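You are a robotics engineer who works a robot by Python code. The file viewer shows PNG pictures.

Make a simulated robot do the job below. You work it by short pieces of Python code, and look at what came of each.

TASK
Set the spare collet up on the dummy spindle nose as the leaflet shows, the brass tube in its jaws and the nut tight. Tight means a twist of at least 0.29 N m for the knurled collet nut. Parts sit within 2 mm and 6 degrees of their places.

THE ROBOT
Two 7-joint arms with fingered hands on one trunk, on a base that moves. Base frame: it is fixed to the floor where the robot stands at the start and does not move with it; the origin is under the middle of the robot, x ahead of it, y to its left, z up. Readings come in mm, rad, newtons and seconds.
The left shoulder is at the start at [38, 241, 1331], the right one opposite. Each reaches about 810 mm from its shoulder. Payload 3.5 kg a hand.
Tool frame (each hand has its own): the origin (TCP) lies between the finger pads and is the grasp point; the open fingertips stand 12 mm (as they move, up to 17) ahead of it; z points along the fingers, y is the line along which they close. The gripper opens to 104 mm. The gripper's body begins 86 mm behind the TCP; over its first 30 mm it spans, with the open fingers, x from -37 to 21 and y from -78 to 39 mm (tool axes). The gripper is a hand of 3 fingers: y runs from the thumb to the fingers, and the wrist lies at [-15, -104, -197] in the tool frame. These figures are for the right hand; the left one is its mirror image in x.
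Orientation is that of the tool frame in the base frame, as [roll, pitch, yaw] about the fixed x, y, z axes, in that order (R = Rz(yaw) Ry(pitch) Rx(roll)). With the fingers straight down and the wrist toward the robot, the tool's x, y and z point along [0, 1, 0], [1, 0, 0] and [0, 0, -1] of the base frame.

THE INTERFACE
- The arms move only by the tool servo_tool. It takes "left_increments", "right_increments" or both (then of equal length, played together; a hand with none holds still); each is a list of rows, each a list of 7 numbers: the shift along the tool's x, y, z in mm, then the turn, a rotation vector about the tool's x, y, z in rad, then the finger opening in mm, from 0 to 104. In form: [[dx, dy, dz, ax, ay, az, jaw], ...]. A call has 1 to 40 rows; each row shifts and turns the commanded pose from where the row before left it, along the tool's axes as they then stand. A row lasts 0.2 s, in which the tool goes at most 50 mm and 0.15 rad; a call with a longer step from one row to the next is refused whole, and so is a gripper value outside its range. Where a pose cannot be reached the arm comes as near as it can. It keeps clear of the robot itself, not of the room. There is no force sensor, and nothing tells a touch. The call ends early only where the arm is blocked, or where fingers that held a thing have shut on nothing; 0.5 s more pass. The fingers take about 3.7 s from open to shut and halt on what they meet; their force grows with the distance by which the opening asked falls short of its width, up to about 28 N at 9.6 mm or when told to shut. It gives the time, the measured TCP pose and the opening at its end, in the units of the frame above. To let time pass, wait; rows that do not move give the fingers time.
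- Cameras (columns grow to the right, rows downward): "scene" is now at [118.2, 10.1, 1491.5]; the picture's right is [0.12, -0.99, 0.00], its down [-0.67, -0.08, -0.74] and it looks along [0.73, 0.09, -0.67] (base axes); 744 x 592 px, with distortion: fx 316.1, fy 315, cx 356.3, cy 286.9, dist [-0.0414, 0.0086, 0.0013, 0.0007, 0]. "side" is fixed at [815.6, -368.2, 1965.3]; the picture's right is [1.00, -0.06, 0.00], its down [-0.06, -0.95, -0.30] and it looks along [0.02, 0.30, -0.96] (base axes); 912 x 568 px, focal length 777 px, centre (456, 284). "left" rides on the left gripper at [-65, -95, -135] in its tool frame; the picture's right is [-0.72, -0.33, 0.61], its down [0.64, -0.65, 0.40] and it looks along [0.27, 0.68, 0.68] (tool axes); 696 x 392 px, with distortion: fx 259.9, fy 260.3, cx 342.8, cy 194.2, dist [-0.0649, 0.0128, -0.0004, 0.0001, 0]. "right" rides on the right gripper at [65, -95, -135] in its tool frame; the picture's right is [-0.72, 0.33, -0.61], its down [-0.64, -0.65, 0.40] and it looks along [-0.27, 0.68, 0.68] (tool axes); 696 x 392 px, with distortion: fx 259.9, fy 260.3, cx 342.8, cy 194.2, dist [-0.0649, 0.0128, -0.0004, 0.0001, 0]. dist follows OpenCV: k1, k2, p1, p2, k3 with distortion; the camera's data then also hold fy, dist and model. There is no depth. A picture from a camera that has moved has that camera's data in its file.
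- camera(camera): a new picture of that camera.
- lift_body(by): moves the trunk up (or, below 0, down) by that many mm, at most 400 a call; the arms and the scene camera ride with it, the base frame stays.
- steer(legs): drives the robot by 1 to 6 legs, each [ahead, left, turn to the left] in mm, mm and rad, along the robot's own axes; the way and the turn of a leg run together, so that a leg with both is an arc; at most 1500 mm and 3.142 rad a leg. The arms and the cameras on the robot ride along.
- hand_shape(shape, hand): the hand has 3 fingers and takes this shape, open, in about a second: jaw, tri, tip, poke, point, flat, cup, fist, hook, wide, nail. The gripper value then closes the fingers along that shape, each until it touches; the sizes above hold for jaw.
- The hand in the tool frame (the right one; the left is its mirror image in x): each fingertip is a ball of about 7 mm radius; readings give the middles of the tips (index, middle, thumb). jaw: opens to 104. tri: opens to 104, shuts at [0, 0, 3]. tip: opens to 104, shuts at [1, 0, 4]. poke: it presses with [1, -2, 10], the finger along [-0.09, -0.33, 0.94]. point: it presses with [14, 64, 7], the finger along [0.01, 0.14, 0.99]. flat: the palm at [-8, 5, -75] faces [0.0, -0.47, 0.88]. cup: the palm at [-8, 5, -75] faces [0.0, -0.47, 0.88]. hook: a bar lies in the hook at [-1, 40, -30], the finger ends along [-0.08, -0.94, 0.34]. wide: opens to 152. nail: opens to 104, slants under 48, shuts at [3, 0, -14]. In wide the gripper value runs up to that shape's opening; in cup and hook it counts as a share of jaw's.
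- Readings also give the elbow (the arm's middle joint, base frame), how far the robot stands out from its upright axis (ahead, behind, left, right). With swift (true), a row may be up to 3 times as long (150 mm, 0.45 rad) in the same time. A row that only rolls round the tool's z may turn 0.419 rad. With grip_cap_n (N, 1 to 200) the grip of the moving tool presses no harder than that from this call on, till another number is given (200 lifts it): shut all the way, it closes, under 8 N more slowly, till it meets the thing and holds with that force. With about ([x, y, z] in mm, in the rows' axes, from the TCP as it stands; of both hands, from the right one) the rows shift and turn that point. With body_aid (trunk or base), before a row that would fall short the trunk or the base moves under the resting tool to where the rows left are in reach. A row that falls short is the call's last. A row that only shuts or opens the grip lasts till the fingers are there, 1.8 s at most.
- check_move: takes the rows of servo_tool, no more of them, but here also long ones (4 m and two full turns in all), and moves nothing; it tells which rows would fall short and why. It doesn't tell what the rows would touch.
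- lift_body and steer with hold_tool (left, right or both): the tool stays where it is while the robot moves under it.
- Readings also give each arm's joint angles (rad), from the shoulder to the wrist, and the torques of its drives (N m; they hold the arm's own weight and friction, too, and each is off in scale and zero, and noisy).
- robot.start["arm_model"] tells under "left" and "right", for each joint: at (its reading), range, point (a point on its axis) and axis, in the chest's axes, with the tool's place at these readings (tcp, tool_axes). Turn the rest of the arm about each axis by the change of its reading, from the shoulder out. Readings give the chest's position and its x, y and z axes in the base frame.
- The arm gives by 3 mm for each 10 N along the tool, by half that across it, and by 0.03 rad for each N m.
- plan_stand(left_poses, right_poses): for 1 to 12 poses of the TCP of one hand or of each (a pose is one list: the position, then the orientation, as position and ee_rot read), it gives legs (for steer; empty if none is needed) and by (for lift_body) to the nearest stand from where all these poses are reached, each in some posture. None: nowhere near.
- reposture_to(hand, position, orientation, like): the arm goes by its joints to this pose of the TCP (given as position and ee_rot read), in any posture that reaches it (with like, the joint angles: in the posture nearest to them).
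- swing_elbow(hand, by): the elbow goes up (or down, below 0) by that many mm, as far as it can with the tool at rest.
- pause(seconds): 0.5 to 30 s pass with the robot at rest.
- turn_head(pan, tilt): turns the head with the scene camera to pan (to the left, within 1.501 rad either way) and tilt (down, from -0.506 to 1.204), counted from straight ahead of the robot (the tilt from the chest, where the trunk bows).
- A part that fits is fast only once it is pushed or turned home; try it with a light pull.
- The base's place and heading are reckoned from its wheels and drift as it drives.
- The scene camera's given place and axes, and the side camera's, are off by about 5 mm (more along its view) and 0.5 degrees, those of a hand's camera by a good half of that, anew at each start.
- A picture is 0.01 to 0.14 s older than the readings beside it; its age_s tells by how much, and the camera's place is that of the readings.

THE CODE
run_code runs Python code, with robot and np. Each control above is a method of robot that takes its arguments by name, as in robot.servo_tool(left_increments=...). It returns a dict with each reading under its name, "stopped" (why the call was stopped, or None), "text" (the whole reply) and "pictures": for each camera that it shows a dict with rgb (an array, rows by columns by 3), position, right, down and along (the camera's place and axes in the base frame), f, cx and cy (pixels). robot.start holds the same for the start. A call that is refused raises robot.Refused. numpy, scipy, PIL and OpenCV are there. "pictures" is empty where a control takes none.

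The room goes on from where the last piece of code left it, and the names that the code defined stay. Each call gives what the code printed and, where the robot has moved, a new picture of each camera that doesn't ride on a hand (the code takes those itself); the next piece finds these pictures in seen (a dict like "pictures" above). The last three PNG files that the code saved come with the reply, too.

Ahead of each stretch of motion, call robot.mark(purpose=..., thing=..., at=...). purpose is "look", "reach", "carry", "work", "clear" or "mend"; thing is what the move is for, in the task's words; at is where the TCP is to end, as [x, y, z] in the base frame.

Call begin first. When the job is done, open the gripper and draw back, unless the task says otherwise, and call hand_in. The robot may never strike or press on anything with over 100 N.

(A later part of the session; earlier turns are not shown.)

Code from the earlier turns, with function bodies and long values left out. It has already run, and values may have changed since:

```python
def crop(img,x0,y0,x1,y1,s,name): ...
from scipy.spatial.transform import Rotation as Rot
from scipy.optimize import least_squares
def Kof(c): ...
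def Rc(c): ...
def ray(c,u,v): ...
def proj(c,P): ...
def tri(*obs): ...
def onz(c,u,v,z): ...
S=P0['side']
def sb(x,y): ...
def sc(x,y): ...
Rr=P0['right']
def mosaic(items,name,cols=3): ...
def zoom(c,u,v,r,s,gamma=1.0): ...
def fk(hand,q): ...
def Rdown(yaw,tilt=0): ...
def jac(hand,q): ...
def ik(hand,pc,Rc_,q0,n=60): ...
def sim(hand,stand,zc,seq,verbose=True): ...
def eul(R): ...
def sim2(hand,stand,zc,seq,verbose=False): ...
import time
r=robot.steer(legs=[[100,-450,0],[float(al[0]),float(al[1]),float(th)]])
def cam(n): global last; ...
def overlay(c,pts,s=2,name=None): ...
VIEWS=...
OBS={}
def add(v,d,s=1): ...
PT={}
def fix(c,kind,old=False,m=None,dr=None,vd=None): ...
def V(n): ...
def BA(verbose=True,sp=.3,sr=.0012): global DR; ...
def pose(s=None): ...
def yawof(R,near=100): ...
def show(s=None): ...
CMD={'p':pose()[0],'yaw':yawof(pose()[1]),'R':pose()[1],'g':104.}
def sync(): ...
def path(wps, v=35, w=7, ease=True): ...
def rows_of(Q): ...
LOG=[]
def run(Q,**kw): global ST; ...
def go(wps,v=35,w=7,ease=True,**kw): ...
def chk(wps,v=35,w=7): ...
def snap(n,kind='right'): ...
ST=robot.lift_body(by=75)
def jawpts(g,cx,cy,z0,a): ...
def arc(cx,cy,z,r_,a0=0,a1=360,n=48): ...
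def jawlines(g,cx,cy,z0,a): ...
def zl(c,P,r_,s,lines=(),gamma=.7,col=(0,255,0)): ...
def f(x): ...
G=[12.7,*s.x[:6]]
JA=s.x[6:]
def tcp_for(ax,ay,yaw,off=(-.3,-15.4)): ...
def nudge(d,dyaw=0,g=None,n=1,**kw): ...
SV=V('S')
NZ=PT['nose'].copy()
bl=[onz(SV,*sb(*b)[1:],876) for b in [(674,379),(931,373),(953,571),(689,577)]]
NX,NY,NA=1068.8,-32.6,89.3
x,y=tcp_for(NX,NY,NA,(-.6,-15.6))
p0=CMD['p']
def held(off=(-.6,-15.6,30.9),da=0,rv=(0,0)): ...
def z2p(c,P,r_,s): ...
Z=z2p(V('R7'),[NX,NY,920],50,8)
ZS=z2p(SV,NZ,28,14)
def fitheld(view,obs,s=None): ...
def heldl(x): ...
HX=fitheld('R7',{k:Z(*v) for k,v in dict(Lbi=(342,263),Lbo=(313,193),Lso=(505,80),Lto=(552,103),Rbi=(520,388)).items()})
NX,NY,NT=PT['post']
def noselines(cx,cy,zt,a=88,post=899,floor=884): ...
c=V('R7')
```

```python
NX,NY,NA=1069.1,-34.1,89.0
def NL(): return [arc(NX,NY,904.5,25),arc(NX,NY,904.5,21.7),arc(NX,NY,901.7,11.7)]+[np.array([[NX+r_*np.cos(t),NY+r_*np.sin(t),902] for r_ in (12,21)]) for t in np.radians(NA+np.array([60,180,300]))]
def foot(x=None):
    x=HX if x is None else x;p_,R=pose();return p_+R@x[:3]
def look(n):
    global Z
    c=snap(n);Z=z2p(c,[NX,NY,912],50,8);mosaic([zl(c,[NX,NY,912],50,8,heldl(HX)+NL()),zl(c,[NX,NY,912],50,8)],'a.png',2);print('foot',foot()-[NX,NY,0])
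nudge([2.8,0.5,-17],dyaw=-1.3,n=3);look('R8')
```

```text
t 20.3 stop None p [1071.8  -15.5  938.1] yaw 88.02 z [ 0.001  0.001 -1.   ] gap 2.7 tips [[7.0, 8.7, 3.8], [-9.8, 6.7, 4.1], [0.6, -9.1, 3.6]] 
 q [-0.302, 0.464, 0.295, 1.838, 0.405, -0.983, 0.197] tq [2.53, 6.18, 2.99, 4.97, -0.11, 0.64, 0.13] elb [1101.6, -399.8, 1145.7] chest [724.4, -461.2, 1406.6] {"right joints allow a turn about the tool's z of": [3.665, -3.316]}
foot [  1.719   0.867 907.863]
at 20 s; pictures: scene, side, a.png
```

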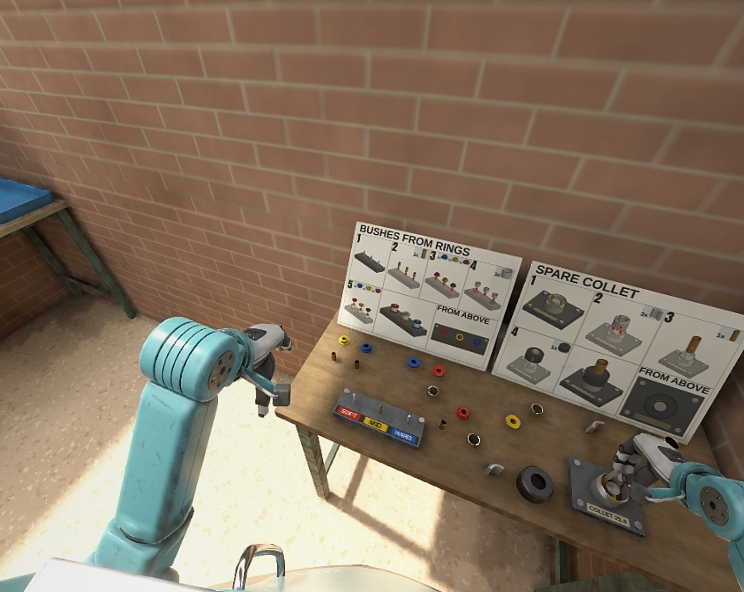

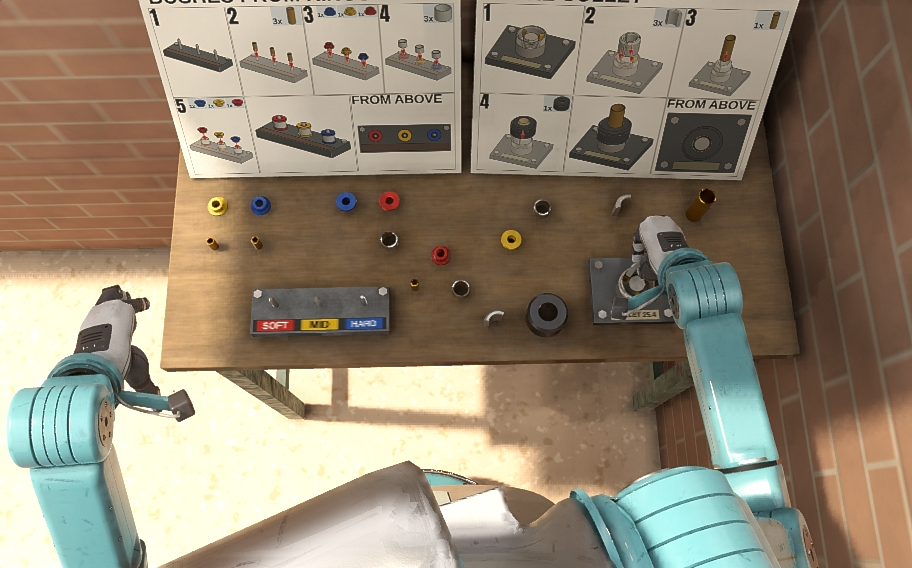

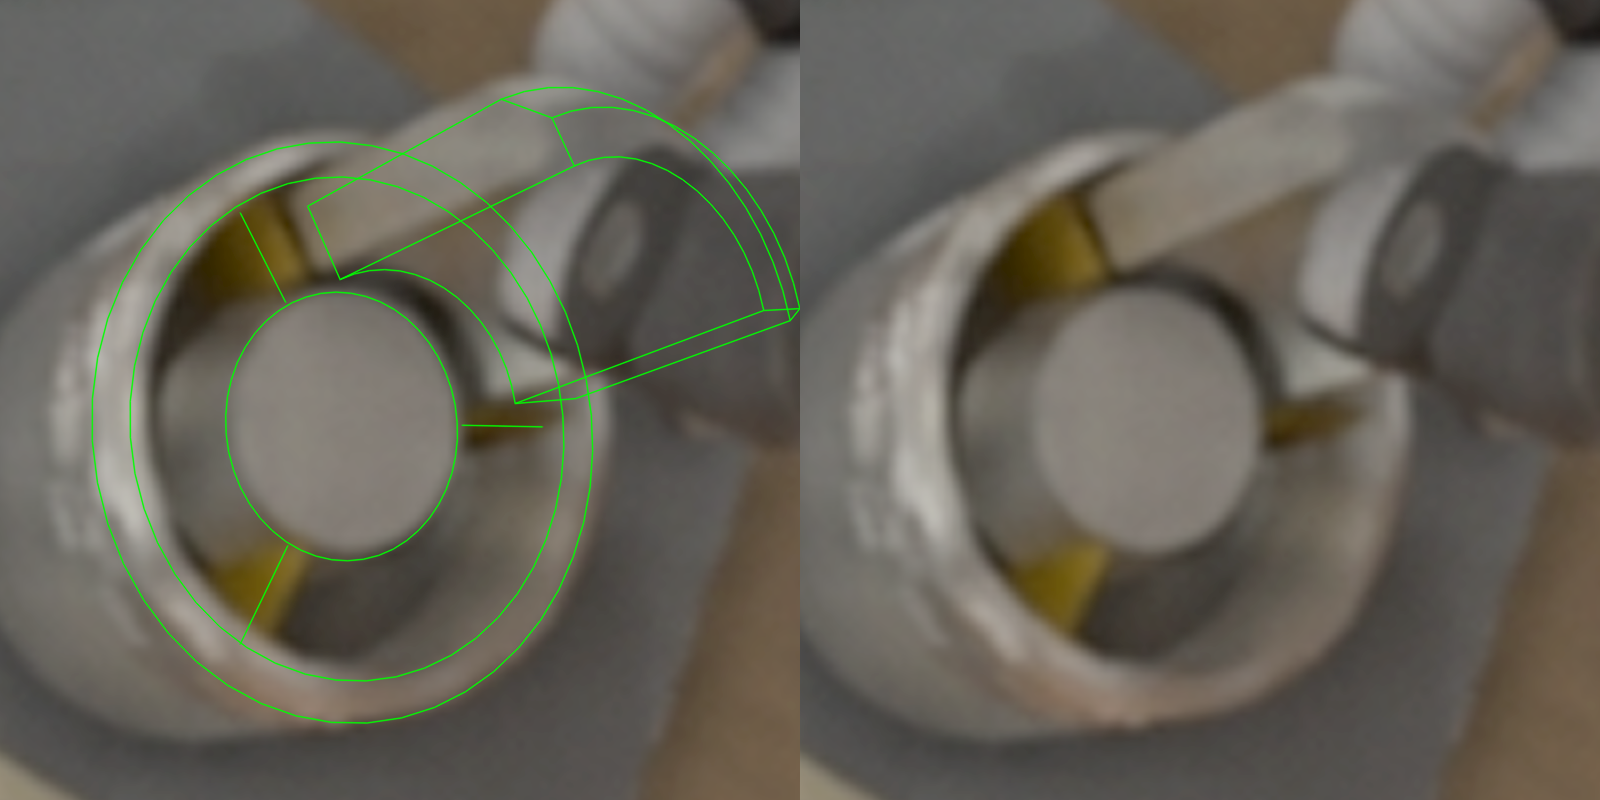

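```python
Rt0=pose(robot.start)[1];RCT=Rt0.T@Rc(Rr).T
RCT=Rot.from_matrix([pose(s_)[1].T@Rc(VIEWS[v][0]).T for s_,v in [(robot.start,'R0'),(r,'R1'),(LOG[0][1],'R3'),(LOG[1][1],'R4'),(LOG[2][1],'R5'),(LOG[3][1],'R6')]]).mean().as_matrix()
def vpose(n):
    c=VIEWS[n][0];R=Rc(c).T@RCT.T;return np.array(c['position'])-R@[65,-95,-135],R
def V0(n): return fix(*VIEWS[n])
def fitheld(view,obs):
    p_,R=vpose(view);c=V0(view);d=jawpts(G,0,0,0,90)
    def f(x):
        Rj=R@Rot.from_rotvec(np.radians(x[3:])).as_matrix()@Rdown(90).T
        top=x[:3]+R.T@Rj@[0,16,27]
        return np.r_[np.concatenate([(proj(c,Rj@d[k]+p_+R@x[:3])[0]-o)/.4 for k,o in obs.items()]),x[3:]/[3,3,4],(top-[-.5,.2,3.9])/[1,.7,.5]]
    s_=least_squares(f,[-.6,-15.6,30.9,0,0,0]);x=s_.x
    print('held',x,'res',s_.fun.round(1),'yaw',yawof(R@Rot.from_rotvec(np.radians(x[3:])).as_matrix(),CMD['yaw']));return x
def heldl(x,n):
    p_,R=vpose(n);Rj=R@Rot.from_rotvec(np.radians(x[3:])).as_matrix()@Rdown(90).T
    return [l@Rj.T+p_+R@x[:3] for l in jawlines(G,0,0,0,90)]
def foot(n): p_,R=vpose(n);return p_+R@HX[:3]
def look(n):
    global Z
    time.sleep(.5);snap(n);c=V0(n);Z=z2p(c,[NX,NY,912],50,8);mosaic([zl(c,[NX,NY,912],50,8,heldl(HX,n)+NL()),zl(c,[NX,NY,912],50,8)],'a.png',2);print('tcp',vpose(n)[0],'cmd',CMD['p'],'foot',foot(n)-[NX,NY,0])
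Z7=z2p(V('R7'),[1068.8,-32.6,920],50,8)
print(vpose('R7')[0],vpose('R8')[0],Z7(311,447),OBS[('R7','post')])
HX=fitheld('R8',{k:Z(*v) for k,v in dict(Lbi=(320,273),Lbo=(287,200),Lso=(487,85),Lto=(535,106),Rbi=(490,400)).items()})
look('R8b')
```

```text
[1067.951  -15.792  954.233] [1071.207  -14.346  937.786] (np.float64(289.875), np.float64(284.875)) (np.float64(288.875), np.float64(284.875))
held [  1.698 -19.499  30.202   4.569   1.909  -0.981] res [-0.3 -0.2  0.1 -0.4 -0.3  0.5  0.7 -0.5  0.9  0.   1.5  0.6 -0.2  1.6 -2.3  1.3] yaw 88.97248935792585
tcp [1071.207  -14.346  937.786] cmd [1071.191  -16.494  936.   ] foot [ -0.253   0.325 907.584]
at 20 s; pictures: a.png
```

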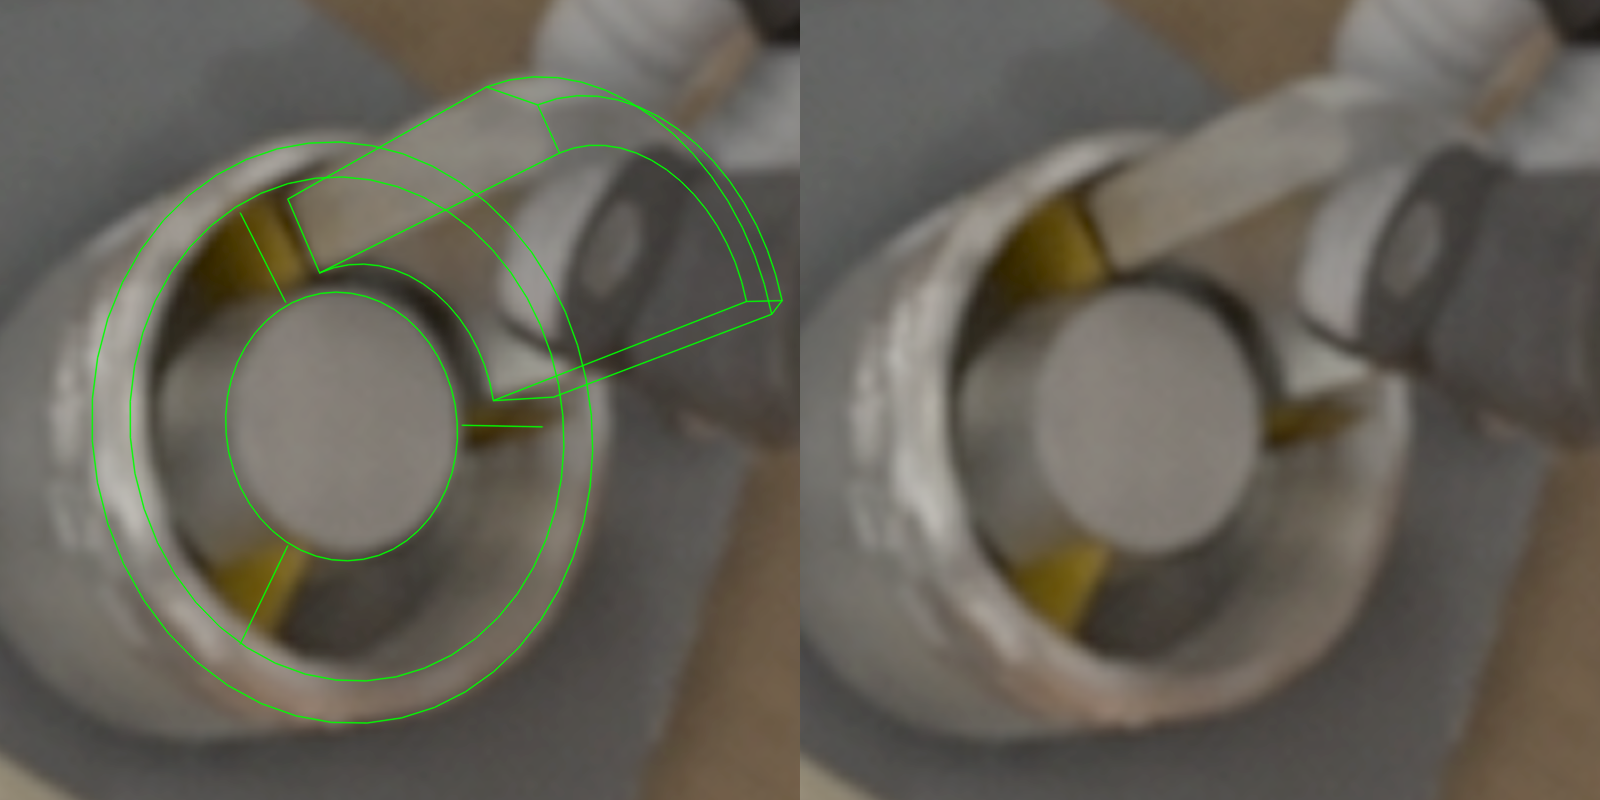

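```python
print(Z(320,273))
nudge([0,-0.2,-13],n=4);look('R9')
```

```text
(np.float64(292.0), np.float64(262.125))
t 21.6 stop None p [1069.7  -15.3  925. ] yaw 88.02 z [ 0.001  0.001 -1.   ] gap 4.0 tips [[6.4, 9.0, 3.8], [-8.9, 6.9, 2.4], [1.5, -8.7, 3.1]] 
 q [-0.297, 0.452, 0.283, 1.799, 0.394, -0.946, 0.187] tq [2.0, 7.02, 3.08, 4.81, 0.06, 0.77, 0.09] elb [1102.7, -395.8, 1145.5] chest [724.4, -461.2, 1406.6] {"right joints allow a turn about the tool's z of": [3.665, -3.316]}
tcp [1069.99   -15.608  923.933] cmd [1071.191  -16.694  923.   ] foot [ -1.521  -0.95  893.744]
at 22 s; pictures: scene, side, a.png
```

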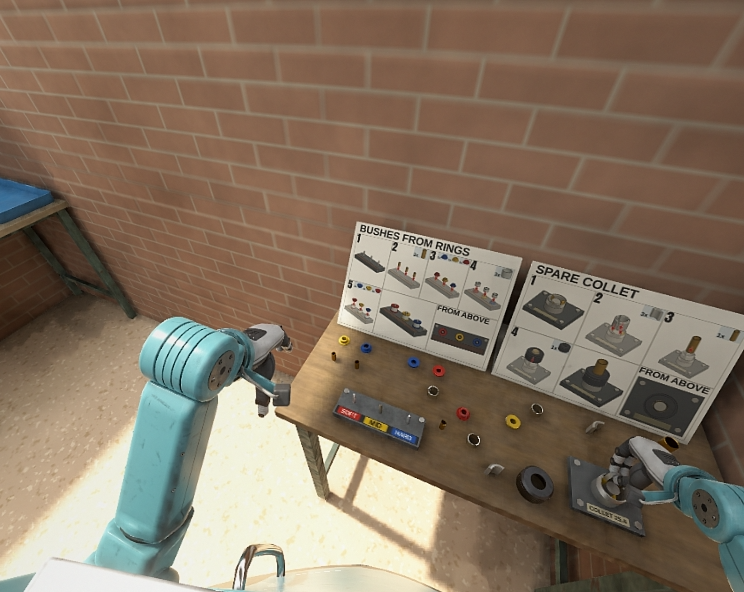

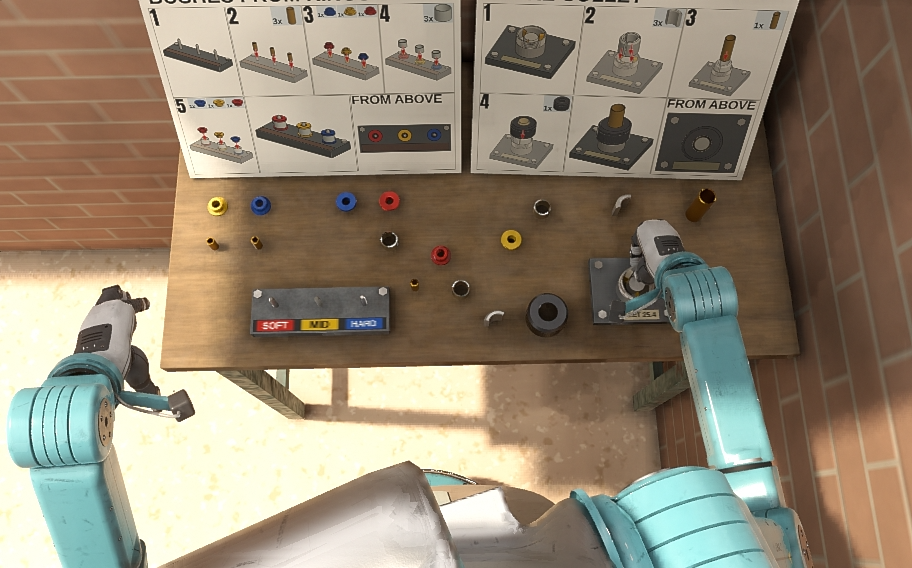

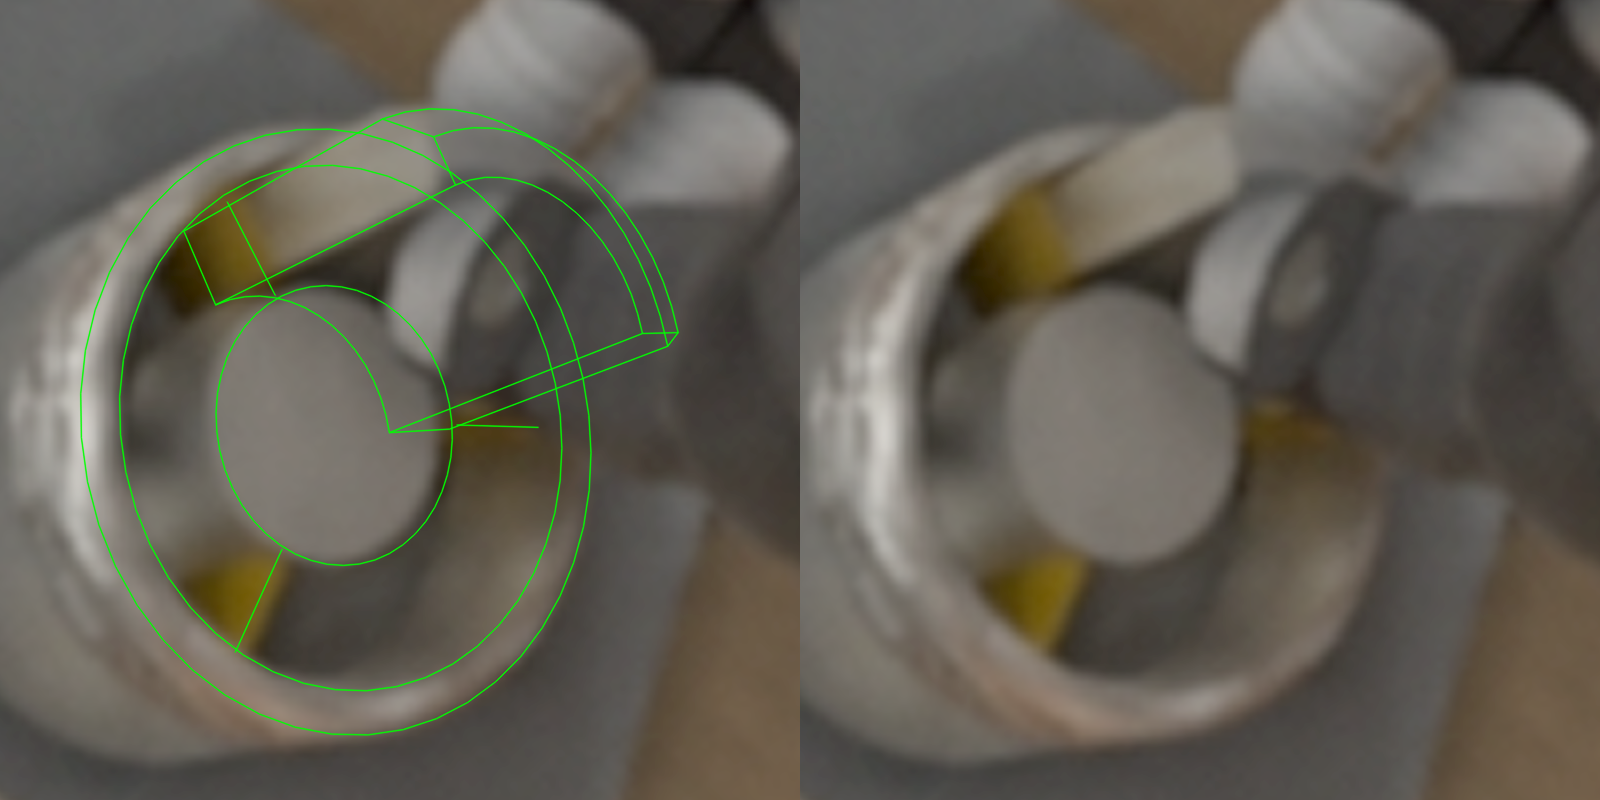

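```python
nudge([-0.3,-1.0,-5.5],n=2);look('R10')
```

```text
t 22.4 stop None p [1069.7  -16.5  921. ] yaw 87.96 z [ 0.001  0.006 -1.   ] gap 4.3 tips [[6.6, 9.0, 3.5], [-8.9, 6.9, 2.4], [1.5, -8.7, 3.1]] 
 q [-0.297, 0.449, 0.279, 1.789, 0.391, -0.93, 0.183] tq [0.8, 4.89, 2.05, 3.47, -0.01, 0.19, 0.08] elb [1098.1, -398.2, 1140.8] chest [724.1, -462.1, 1406.0] {"right joints allow a turn about the tool's z of": [3.665, -3.316]}
tcp [1070.236  -15.972  922.501] cmd [1070.891  -17.694  917.5  ] foot [ -1.188  -1.158 892.204]
at 22 s; pictures: scene, side, a.png
```

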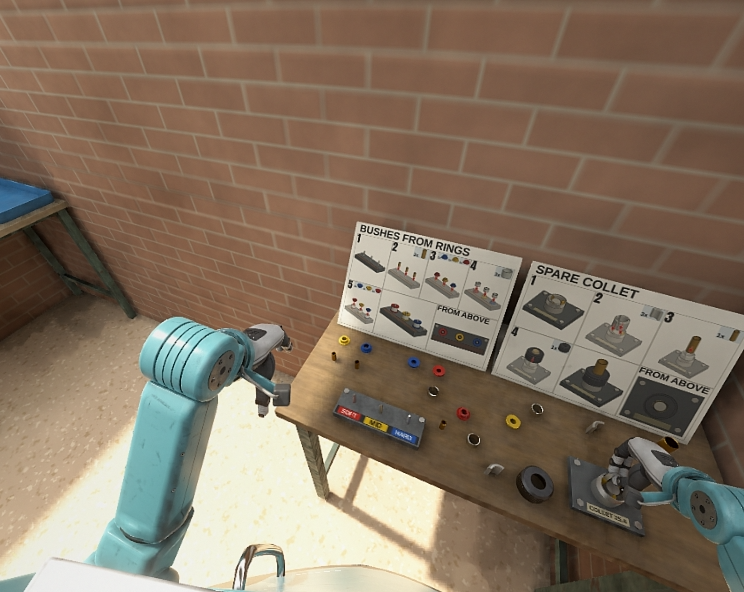

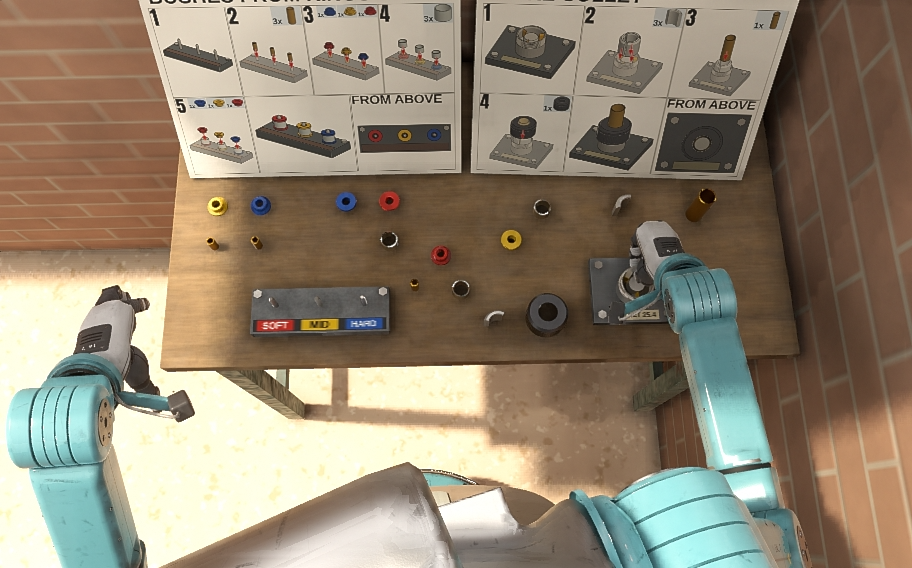

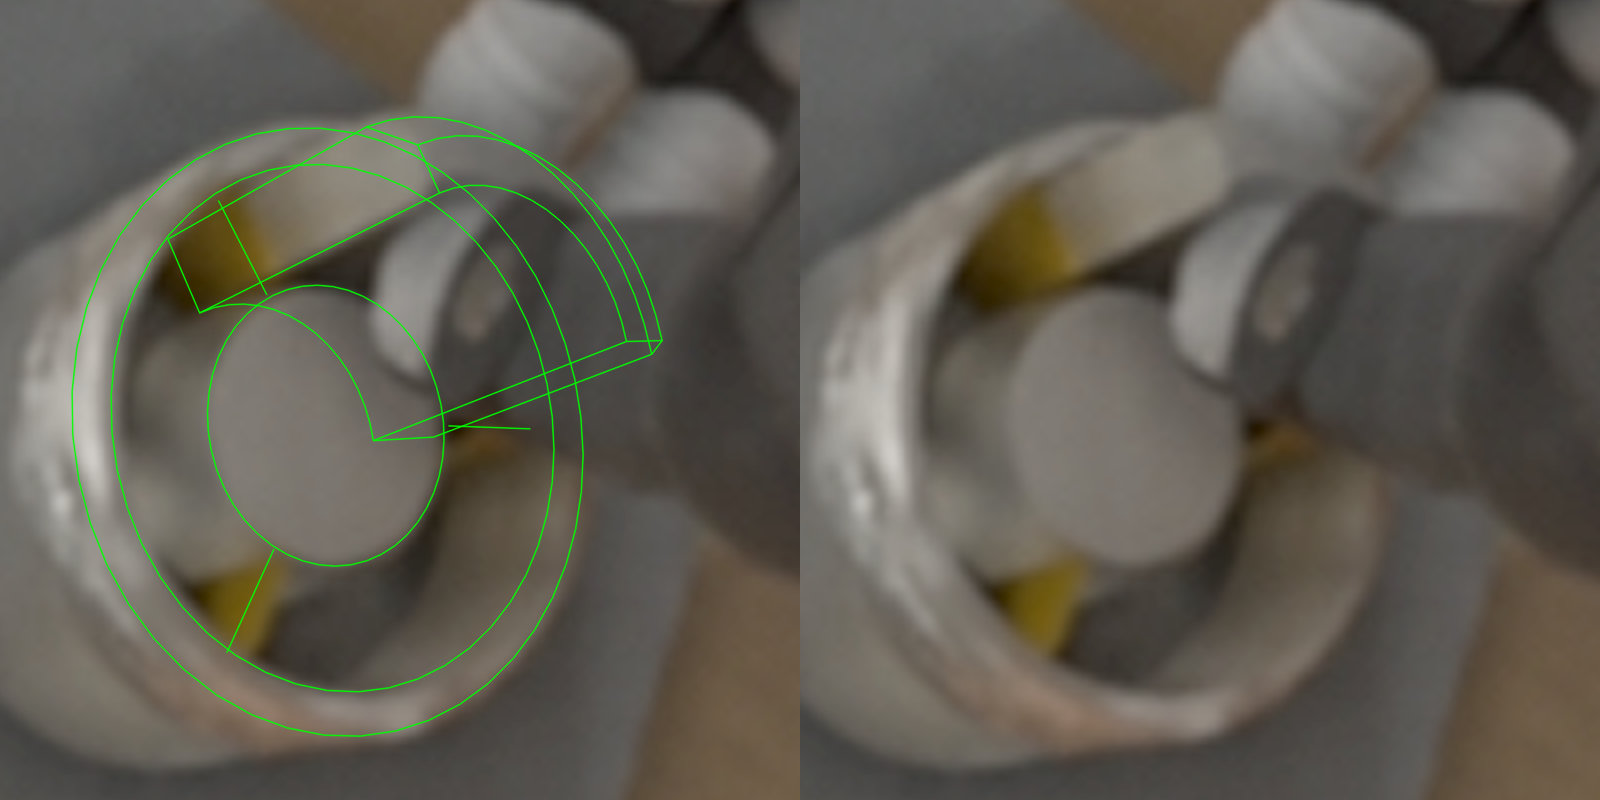

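```python
def fitjaw(ob,x0,z0=862.5):
    def f(x):
        d=jawpts(G,*x);return np.r_[np.concatenate([proj(V(v),d[k])[0]-[a,b] for v,k,a,b in ob]),(x[2]-z0)*1.]
    s=least_squares(f,x0,loss='soft_l1',f_scale=.5);print(s.x,s.fun.round(1));return s.x
obC=[('S',k,476+(x-1008)/14,300+y/14) for k,(x,y) in dict(Lbi=(1178,360),Lbo=(1105,357),Lti=(1190,288),Lto=(1147,282),Rto=(1395,168),Rti=(1375,207),Rbi=(1355,292)).items()]
obB=[('S',k,604+(x-504)/14,187+y/14) for k,(x,y) in dict(Lbi=(668,400),Lti=(722,275),Lto=(672,288),Rto=(878,105),Rti=(872,140),Rbi=(800,268)).items()]
JC=fitjaw(obC,[865,-80,862,112]);JB=fitjaw(obB,[1070,90,862,130])
robot.mark(purpose='clear',thing='first collet jaw',at=[1070,-17,950])
nudge([0,0,0],g=14)
x,y=tcp_for(JC[0],JC[1],JC[3]);p0=CMD['p']
robot.mark(purpose='reach',thing='second collet jaw',at=[x,y,918])
go([(p0[0],p0[1],952,88,14,14),(p0[0]-40,p0[1]-10,962,93,18,35),(x+15,y+3,942,JC[3]-1,22,40),(x,y,918,JC[3],22,15)])
def lookjaw(n,J):
    global Z
    time.sleep(.3);c=snap(n);Pc=[J[0]+15*np.cos(np.radians(J[3])),J[1]+15*np.sin(np.radians(J[3])),885];Z=z2p(c,Pc,50,8)
    mosaic([zl(c,Pc,50,8,jawlines(G,*J)),zl(c,Pc,50,8)],'a.png',2);print('tcp',vpose(n)[0],'cmd',CMD['p'])
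lookjaw('R11',JC)
cs=snap('S2','side');mosaic([zl(cs,[NX,NY,905],28,14,NL()+jawlines(G,NX,NY,891,NA)),zl(cs,[NX,NY,905],28,14)],'b.png',2)
```

```text
[867.252 -83.658 862.5   112.08 ] [-0.2  0.7  0.2  0.  -0.1 -0.2  0.1 -0.2 -0.   0.2 -0.  -0.2  0.  -0.1  0. ]
[1071.64    88.759  862.517  131.489] [-0.  -0.3  0.7 -0.3  1.6 -0.9 -0.6  0.5 -0.5  0.4 -0.2  0.4  0. ]
t 23.7 stop None p [1071.1  -16.7  918.8] yaw 87.90 z [ 0.     0.001 -1.   ] gap 14.1 tips [[5.8, 13.4, 4.5], [-10.7, 13.1, 3.5], [-0.2, -13.7, 2.7]] 
 q [-0.297, 0.447, 0.278, 1.784, 0.391, -0.929, 0.183] tq [2.18, 6.19, 2.75, 4.74, -0.03, 0.56, 0.12] elb [1097.0, -400.0, 1142.1] chest [724.4, -461.6, 1405.9] {"right joints allow a turn about the tool's z of": [3.665, -3.316]}
t 26.5 stop None p [862.  -67.3 919.7] yaw 112.09 z [-0.002 -0.003 -1.   ] gap 22.8 tips [[6.3, 16.7, 3.6], [-11.2, 18.4, 3.5], [0.4, -18.7, 3.0]] 
 q [-0.248, 0.293, -0.138, 1.983, 0.164, -1.019, 0.136] tq [2.27, 1.26, 1.3, 4.83, -0.04, 0.67, 0.11] elb [1044.4, -405.2, 1117.7] chest [724.3, -461.6, 1406.0] {"right joints allow a turn about the tool's z of": [0.349, -3.84]}
tcp [862.226 -66.4   919.22 ] cmd [861.185 -69.5   918.   ]
at 27 s; pictures: scene, side, a.png, b.png
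```

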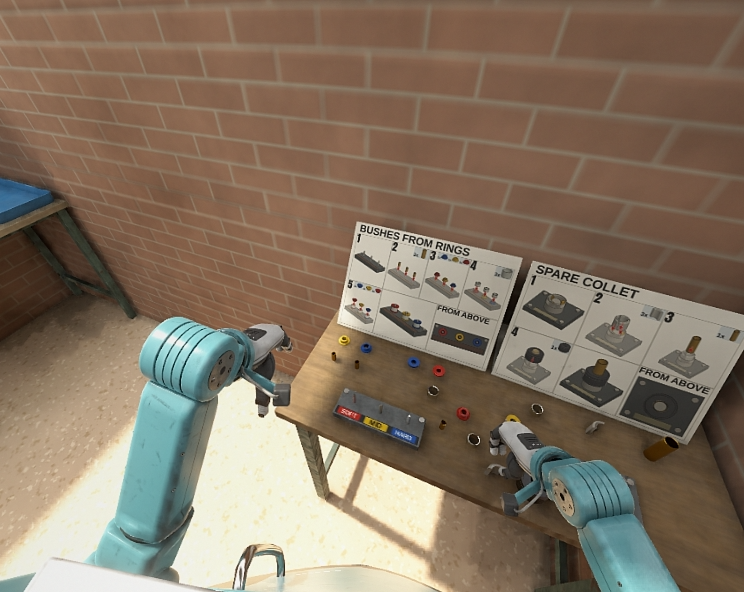

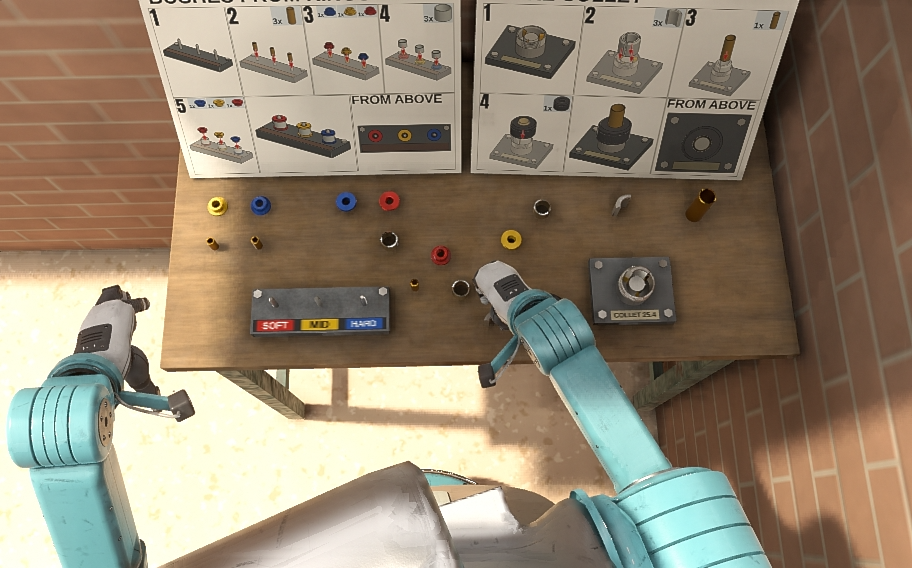

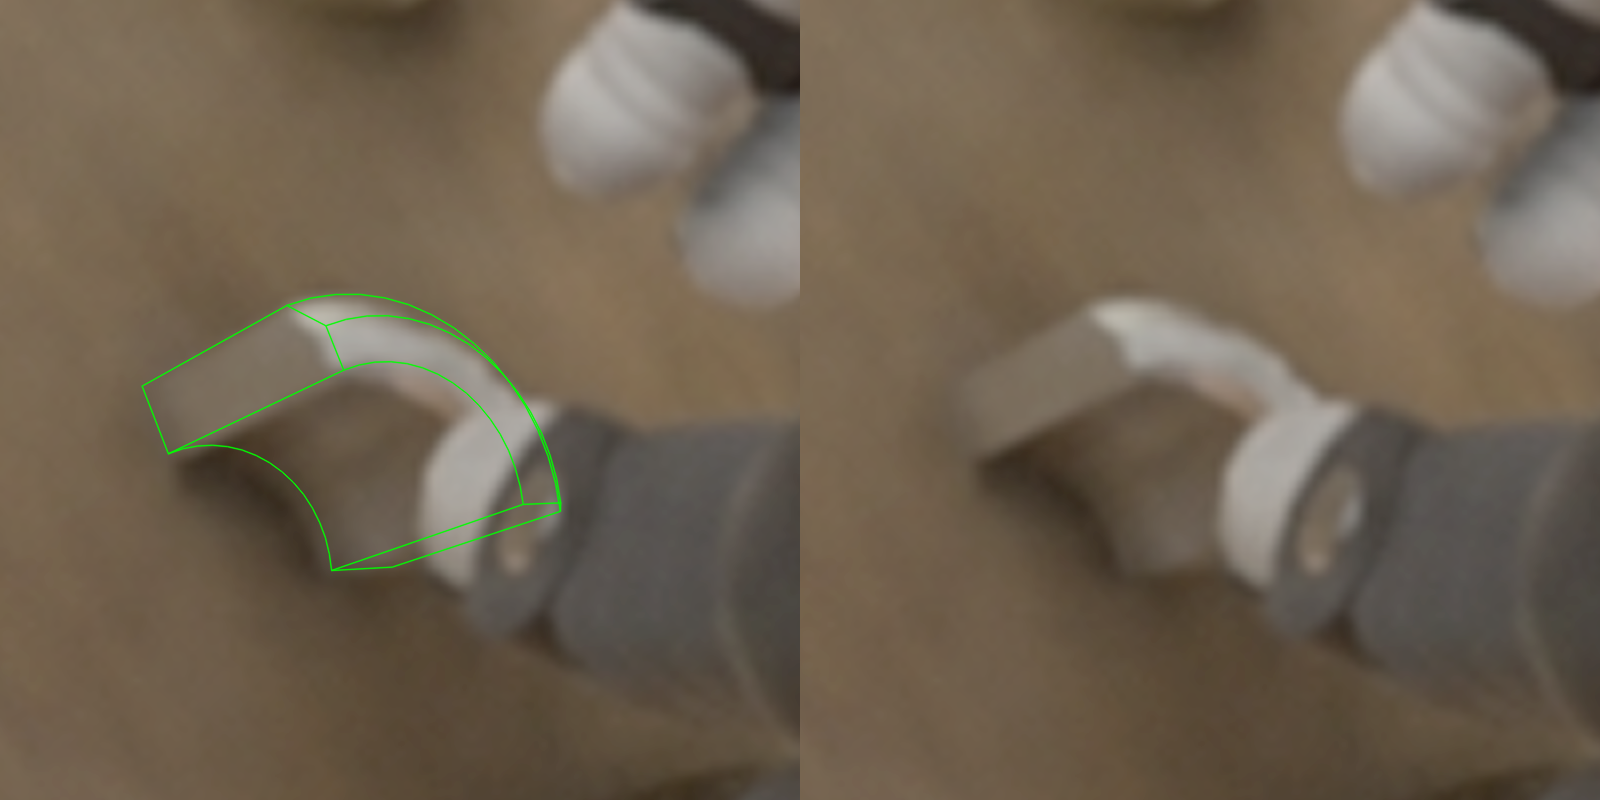

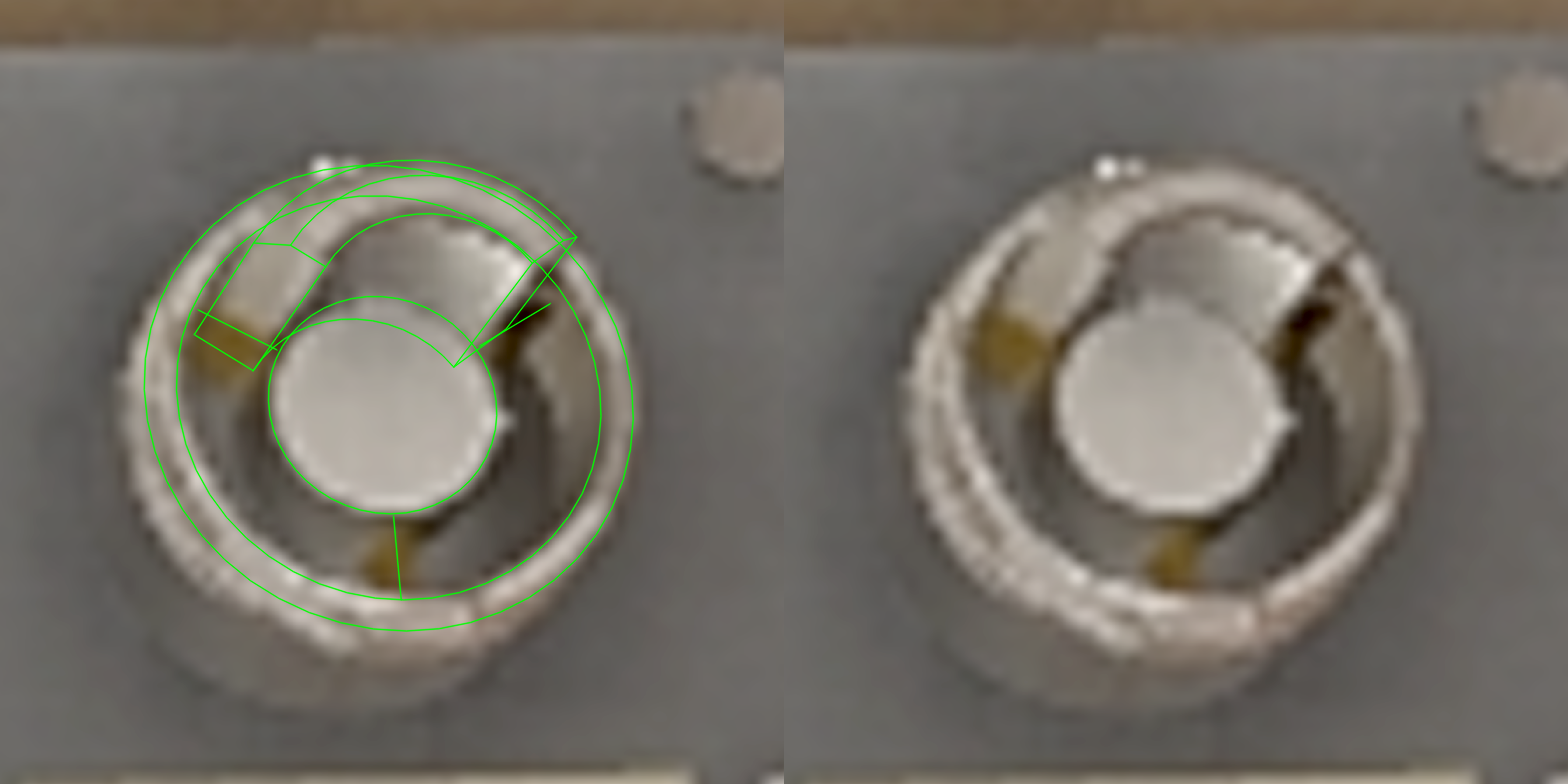

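```python
JC=fitjaw(obC+[('R11',k,*Z(*v)) for k,v in dict(Lbi=(172,460),Lbo=(146,390),Lso=(288,310),Lto=(322,333),Rbi=(330,574)).items()],JC)
x2,y2=tcp_for(NX,NY,NA-120,(1,-18.5));p0=CMD['p']
chk([(p0[0]+30,p0[1]+4,962,105,22,30),(x2-80,y2,975,50,22,40),(x2,y2,972,NA-120,22,40),(x2,y2,918,NA-120,22,15)])
x,y=tcp_for(JC[0],JC[1],JC[3]);off=(vpose('R11')[0]+pose()[0])/2-CMD['p'];print(x,y,off)
robot.mark(purpose='reach',thing='second collet jaw',at=[x,y,893.5])
go([(x-off[0],y-off[1],908,JC[3],20),(x-off[0],y-off[1],893.3-off[2],JC[3],15)],v=10)
lookjaw('R12',JC)
```

```text
[867.629 -83.725 862.367 112.258] [ 0.   0.8  0.5  0.1  0.2 -0.1  0.4 -0.2  0.2  0.3  0.2 -0.1  0.3 -0.1 -0.4 -0.3 -0.5 -0.  -0.1 -0.1  0.5 -0.4  0.3 -0.1 -0.1]
every row is in reach
right fingertips at the last pose, as now bent (base frame): [[1101.0, -47.0, 915.0], [1093.0, -62.0, 915.0], [1067.0, -34.0, 916.0]]
861.5180023376948 -69.58616309965589 [0.928 2.65  1.46 ]
t 28.0 stop None p [861.9 -70.3 894.2] yaw 112.09 z [-0.002 -0.003 -1.   ] gap 15.9 tips [[6.2, 15.1, 3.8], [-11.5, 14.3, 4.8], [0.2, -12.8, 2.0]] 
 q [-0.257, 0.278, -0.152, 1.899, 0.147, -0.93, 0.129] tq [2.72, 1.5, 1.35, 5.58, -0.01, 0.53, 0.14] elb [1039.9, -409.8, 1118.3] chest [724.4, -461.6, 1406.0] {"right joints allow a turn about the tool's z of": [0.349, -3.84]}
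tcp [861.023 -71.134 892.878] cmd [860.59  -72.237 891.84 ]
at 28 s; pictures: scene, side, a.png
```

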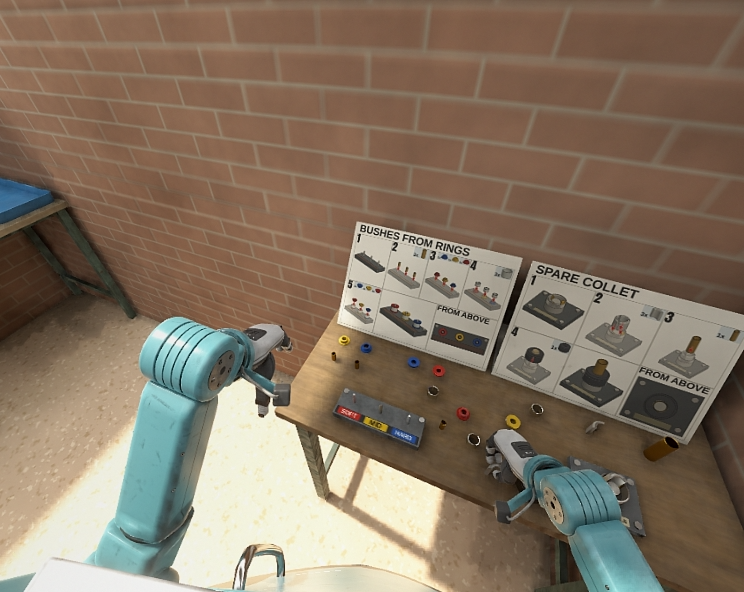

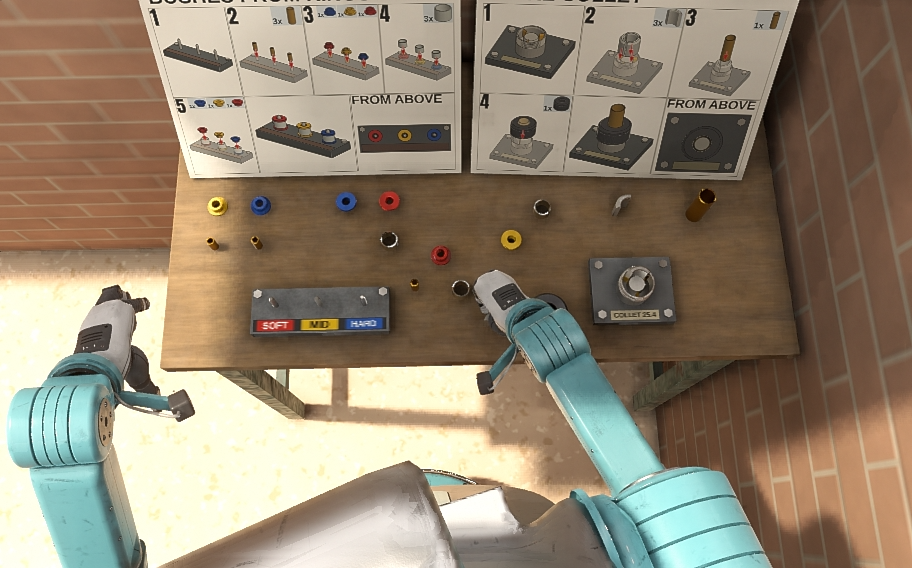

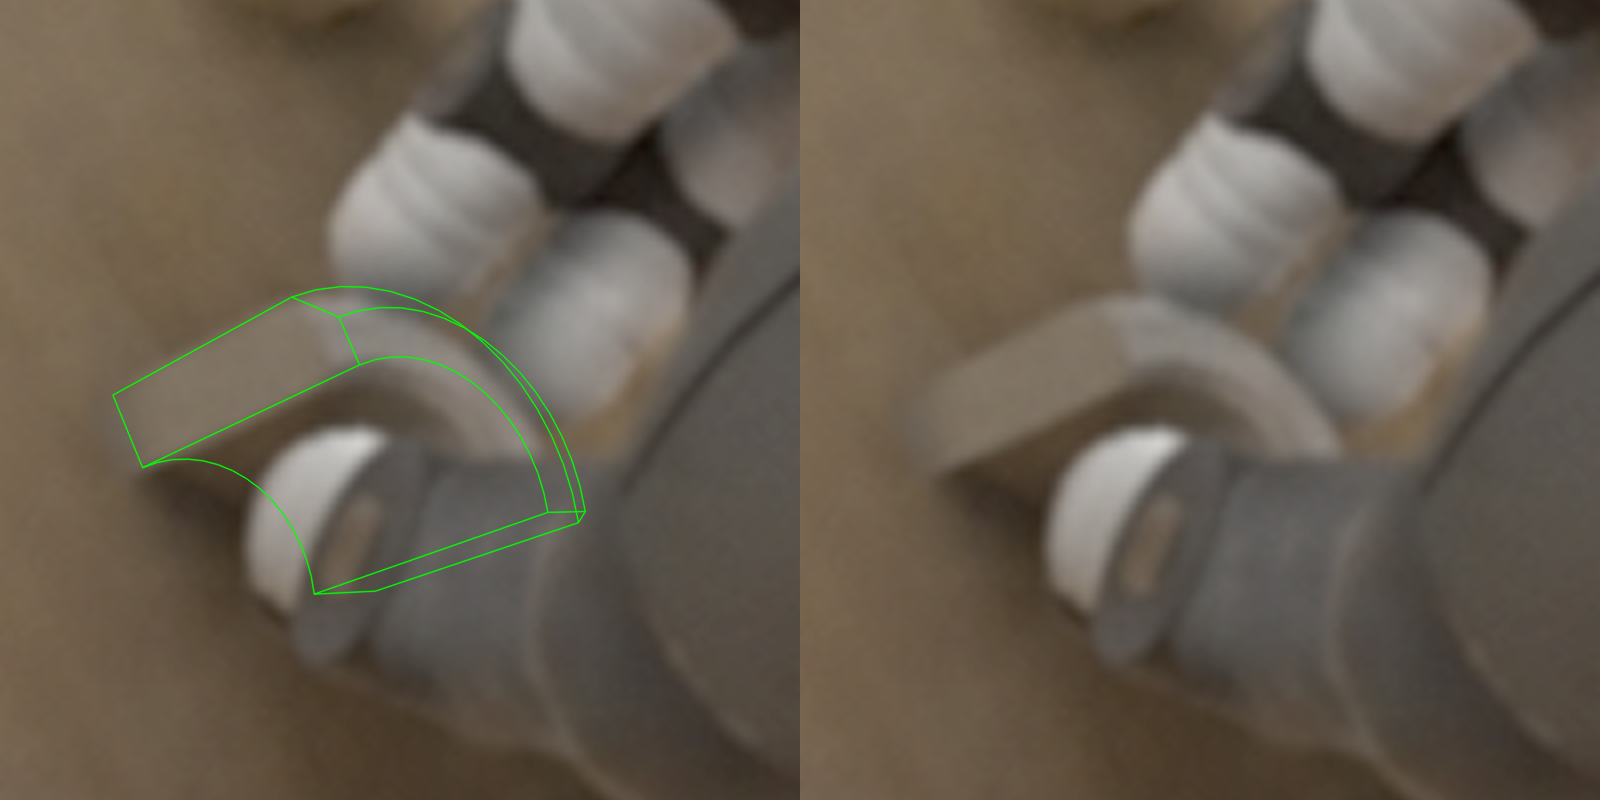

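```python
nudge([0,0,0],g=0,grip_cap_n=7)
assert 1.5<ST['right_finger_gap']<7
robot.mark(purpose='carry',thing='second collet jaw',at=[x2,y2,921])
p0=CMD['p'];wp=[(p0[0],p0[1],930,CMD['yaw'],0,15),(p0[0]+30,p0[1]+4,962,105,0,30),(x2-80,y2,975,50,0,40),(x2,y2,972,NA-118,0,40),(x2,y2,961,NA-120,0,12)]
go(wp,w=8);look('R13')
_=overlay(V0('R13'),list(PT.values()),2,'b.png')
```

```text
t 29.4 stop None p [862.  -70.4 894.2] yaw 112.09 z [-0.002 -0.003 -1.   ] gap 2.5 tips [[6.2, 6.8, 3.9], [-11.2, 7.0, 4.1], [0.2, -10.0, 3.6]] 
 q [-0.257, 0.278, -0.152, 1.899, 0.147, -0.93, 0.129] tq [2.56, 1.7, 1.39, 5.58, 0.0, 0.59, 0.1] elb [1039.9, -409.8, 1118.3] chest [724.4, -461.6, 1405.9] {"right joints allow a turn about the tool's z of": [0.349, -3.84]}
t 34.6 stop None p [1084.7  -43.1  961.9] yaw -30.93 z [-0.002 -0.004 -1.   ] gap 2.7 tips [[6.0, 7.6, 4.0], [-11.2, 7.0, 4.1], [0.7, -8.7, 1.1]] 
 q [0.279, 0.028, 0.414, 1.562, -0.738, -1.986, 1.726] tq [7.6, 3.51, -0.3, 4.6, -0.51, -0.05, 0.14] elb [944.6, -276.2, 1123.1] chest [724.4, -461.6, 1406.4] {"right joints allow a turn about the tool's z of": [1.92, -5.585]}
tcp [1082.762  -42.317  961.066] cmd [1084.443  -44.485  961.   ] foot [ -2.25    3.219 930.88 ]
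at 35 s; pictures: scene, side, a.png, b.png
```

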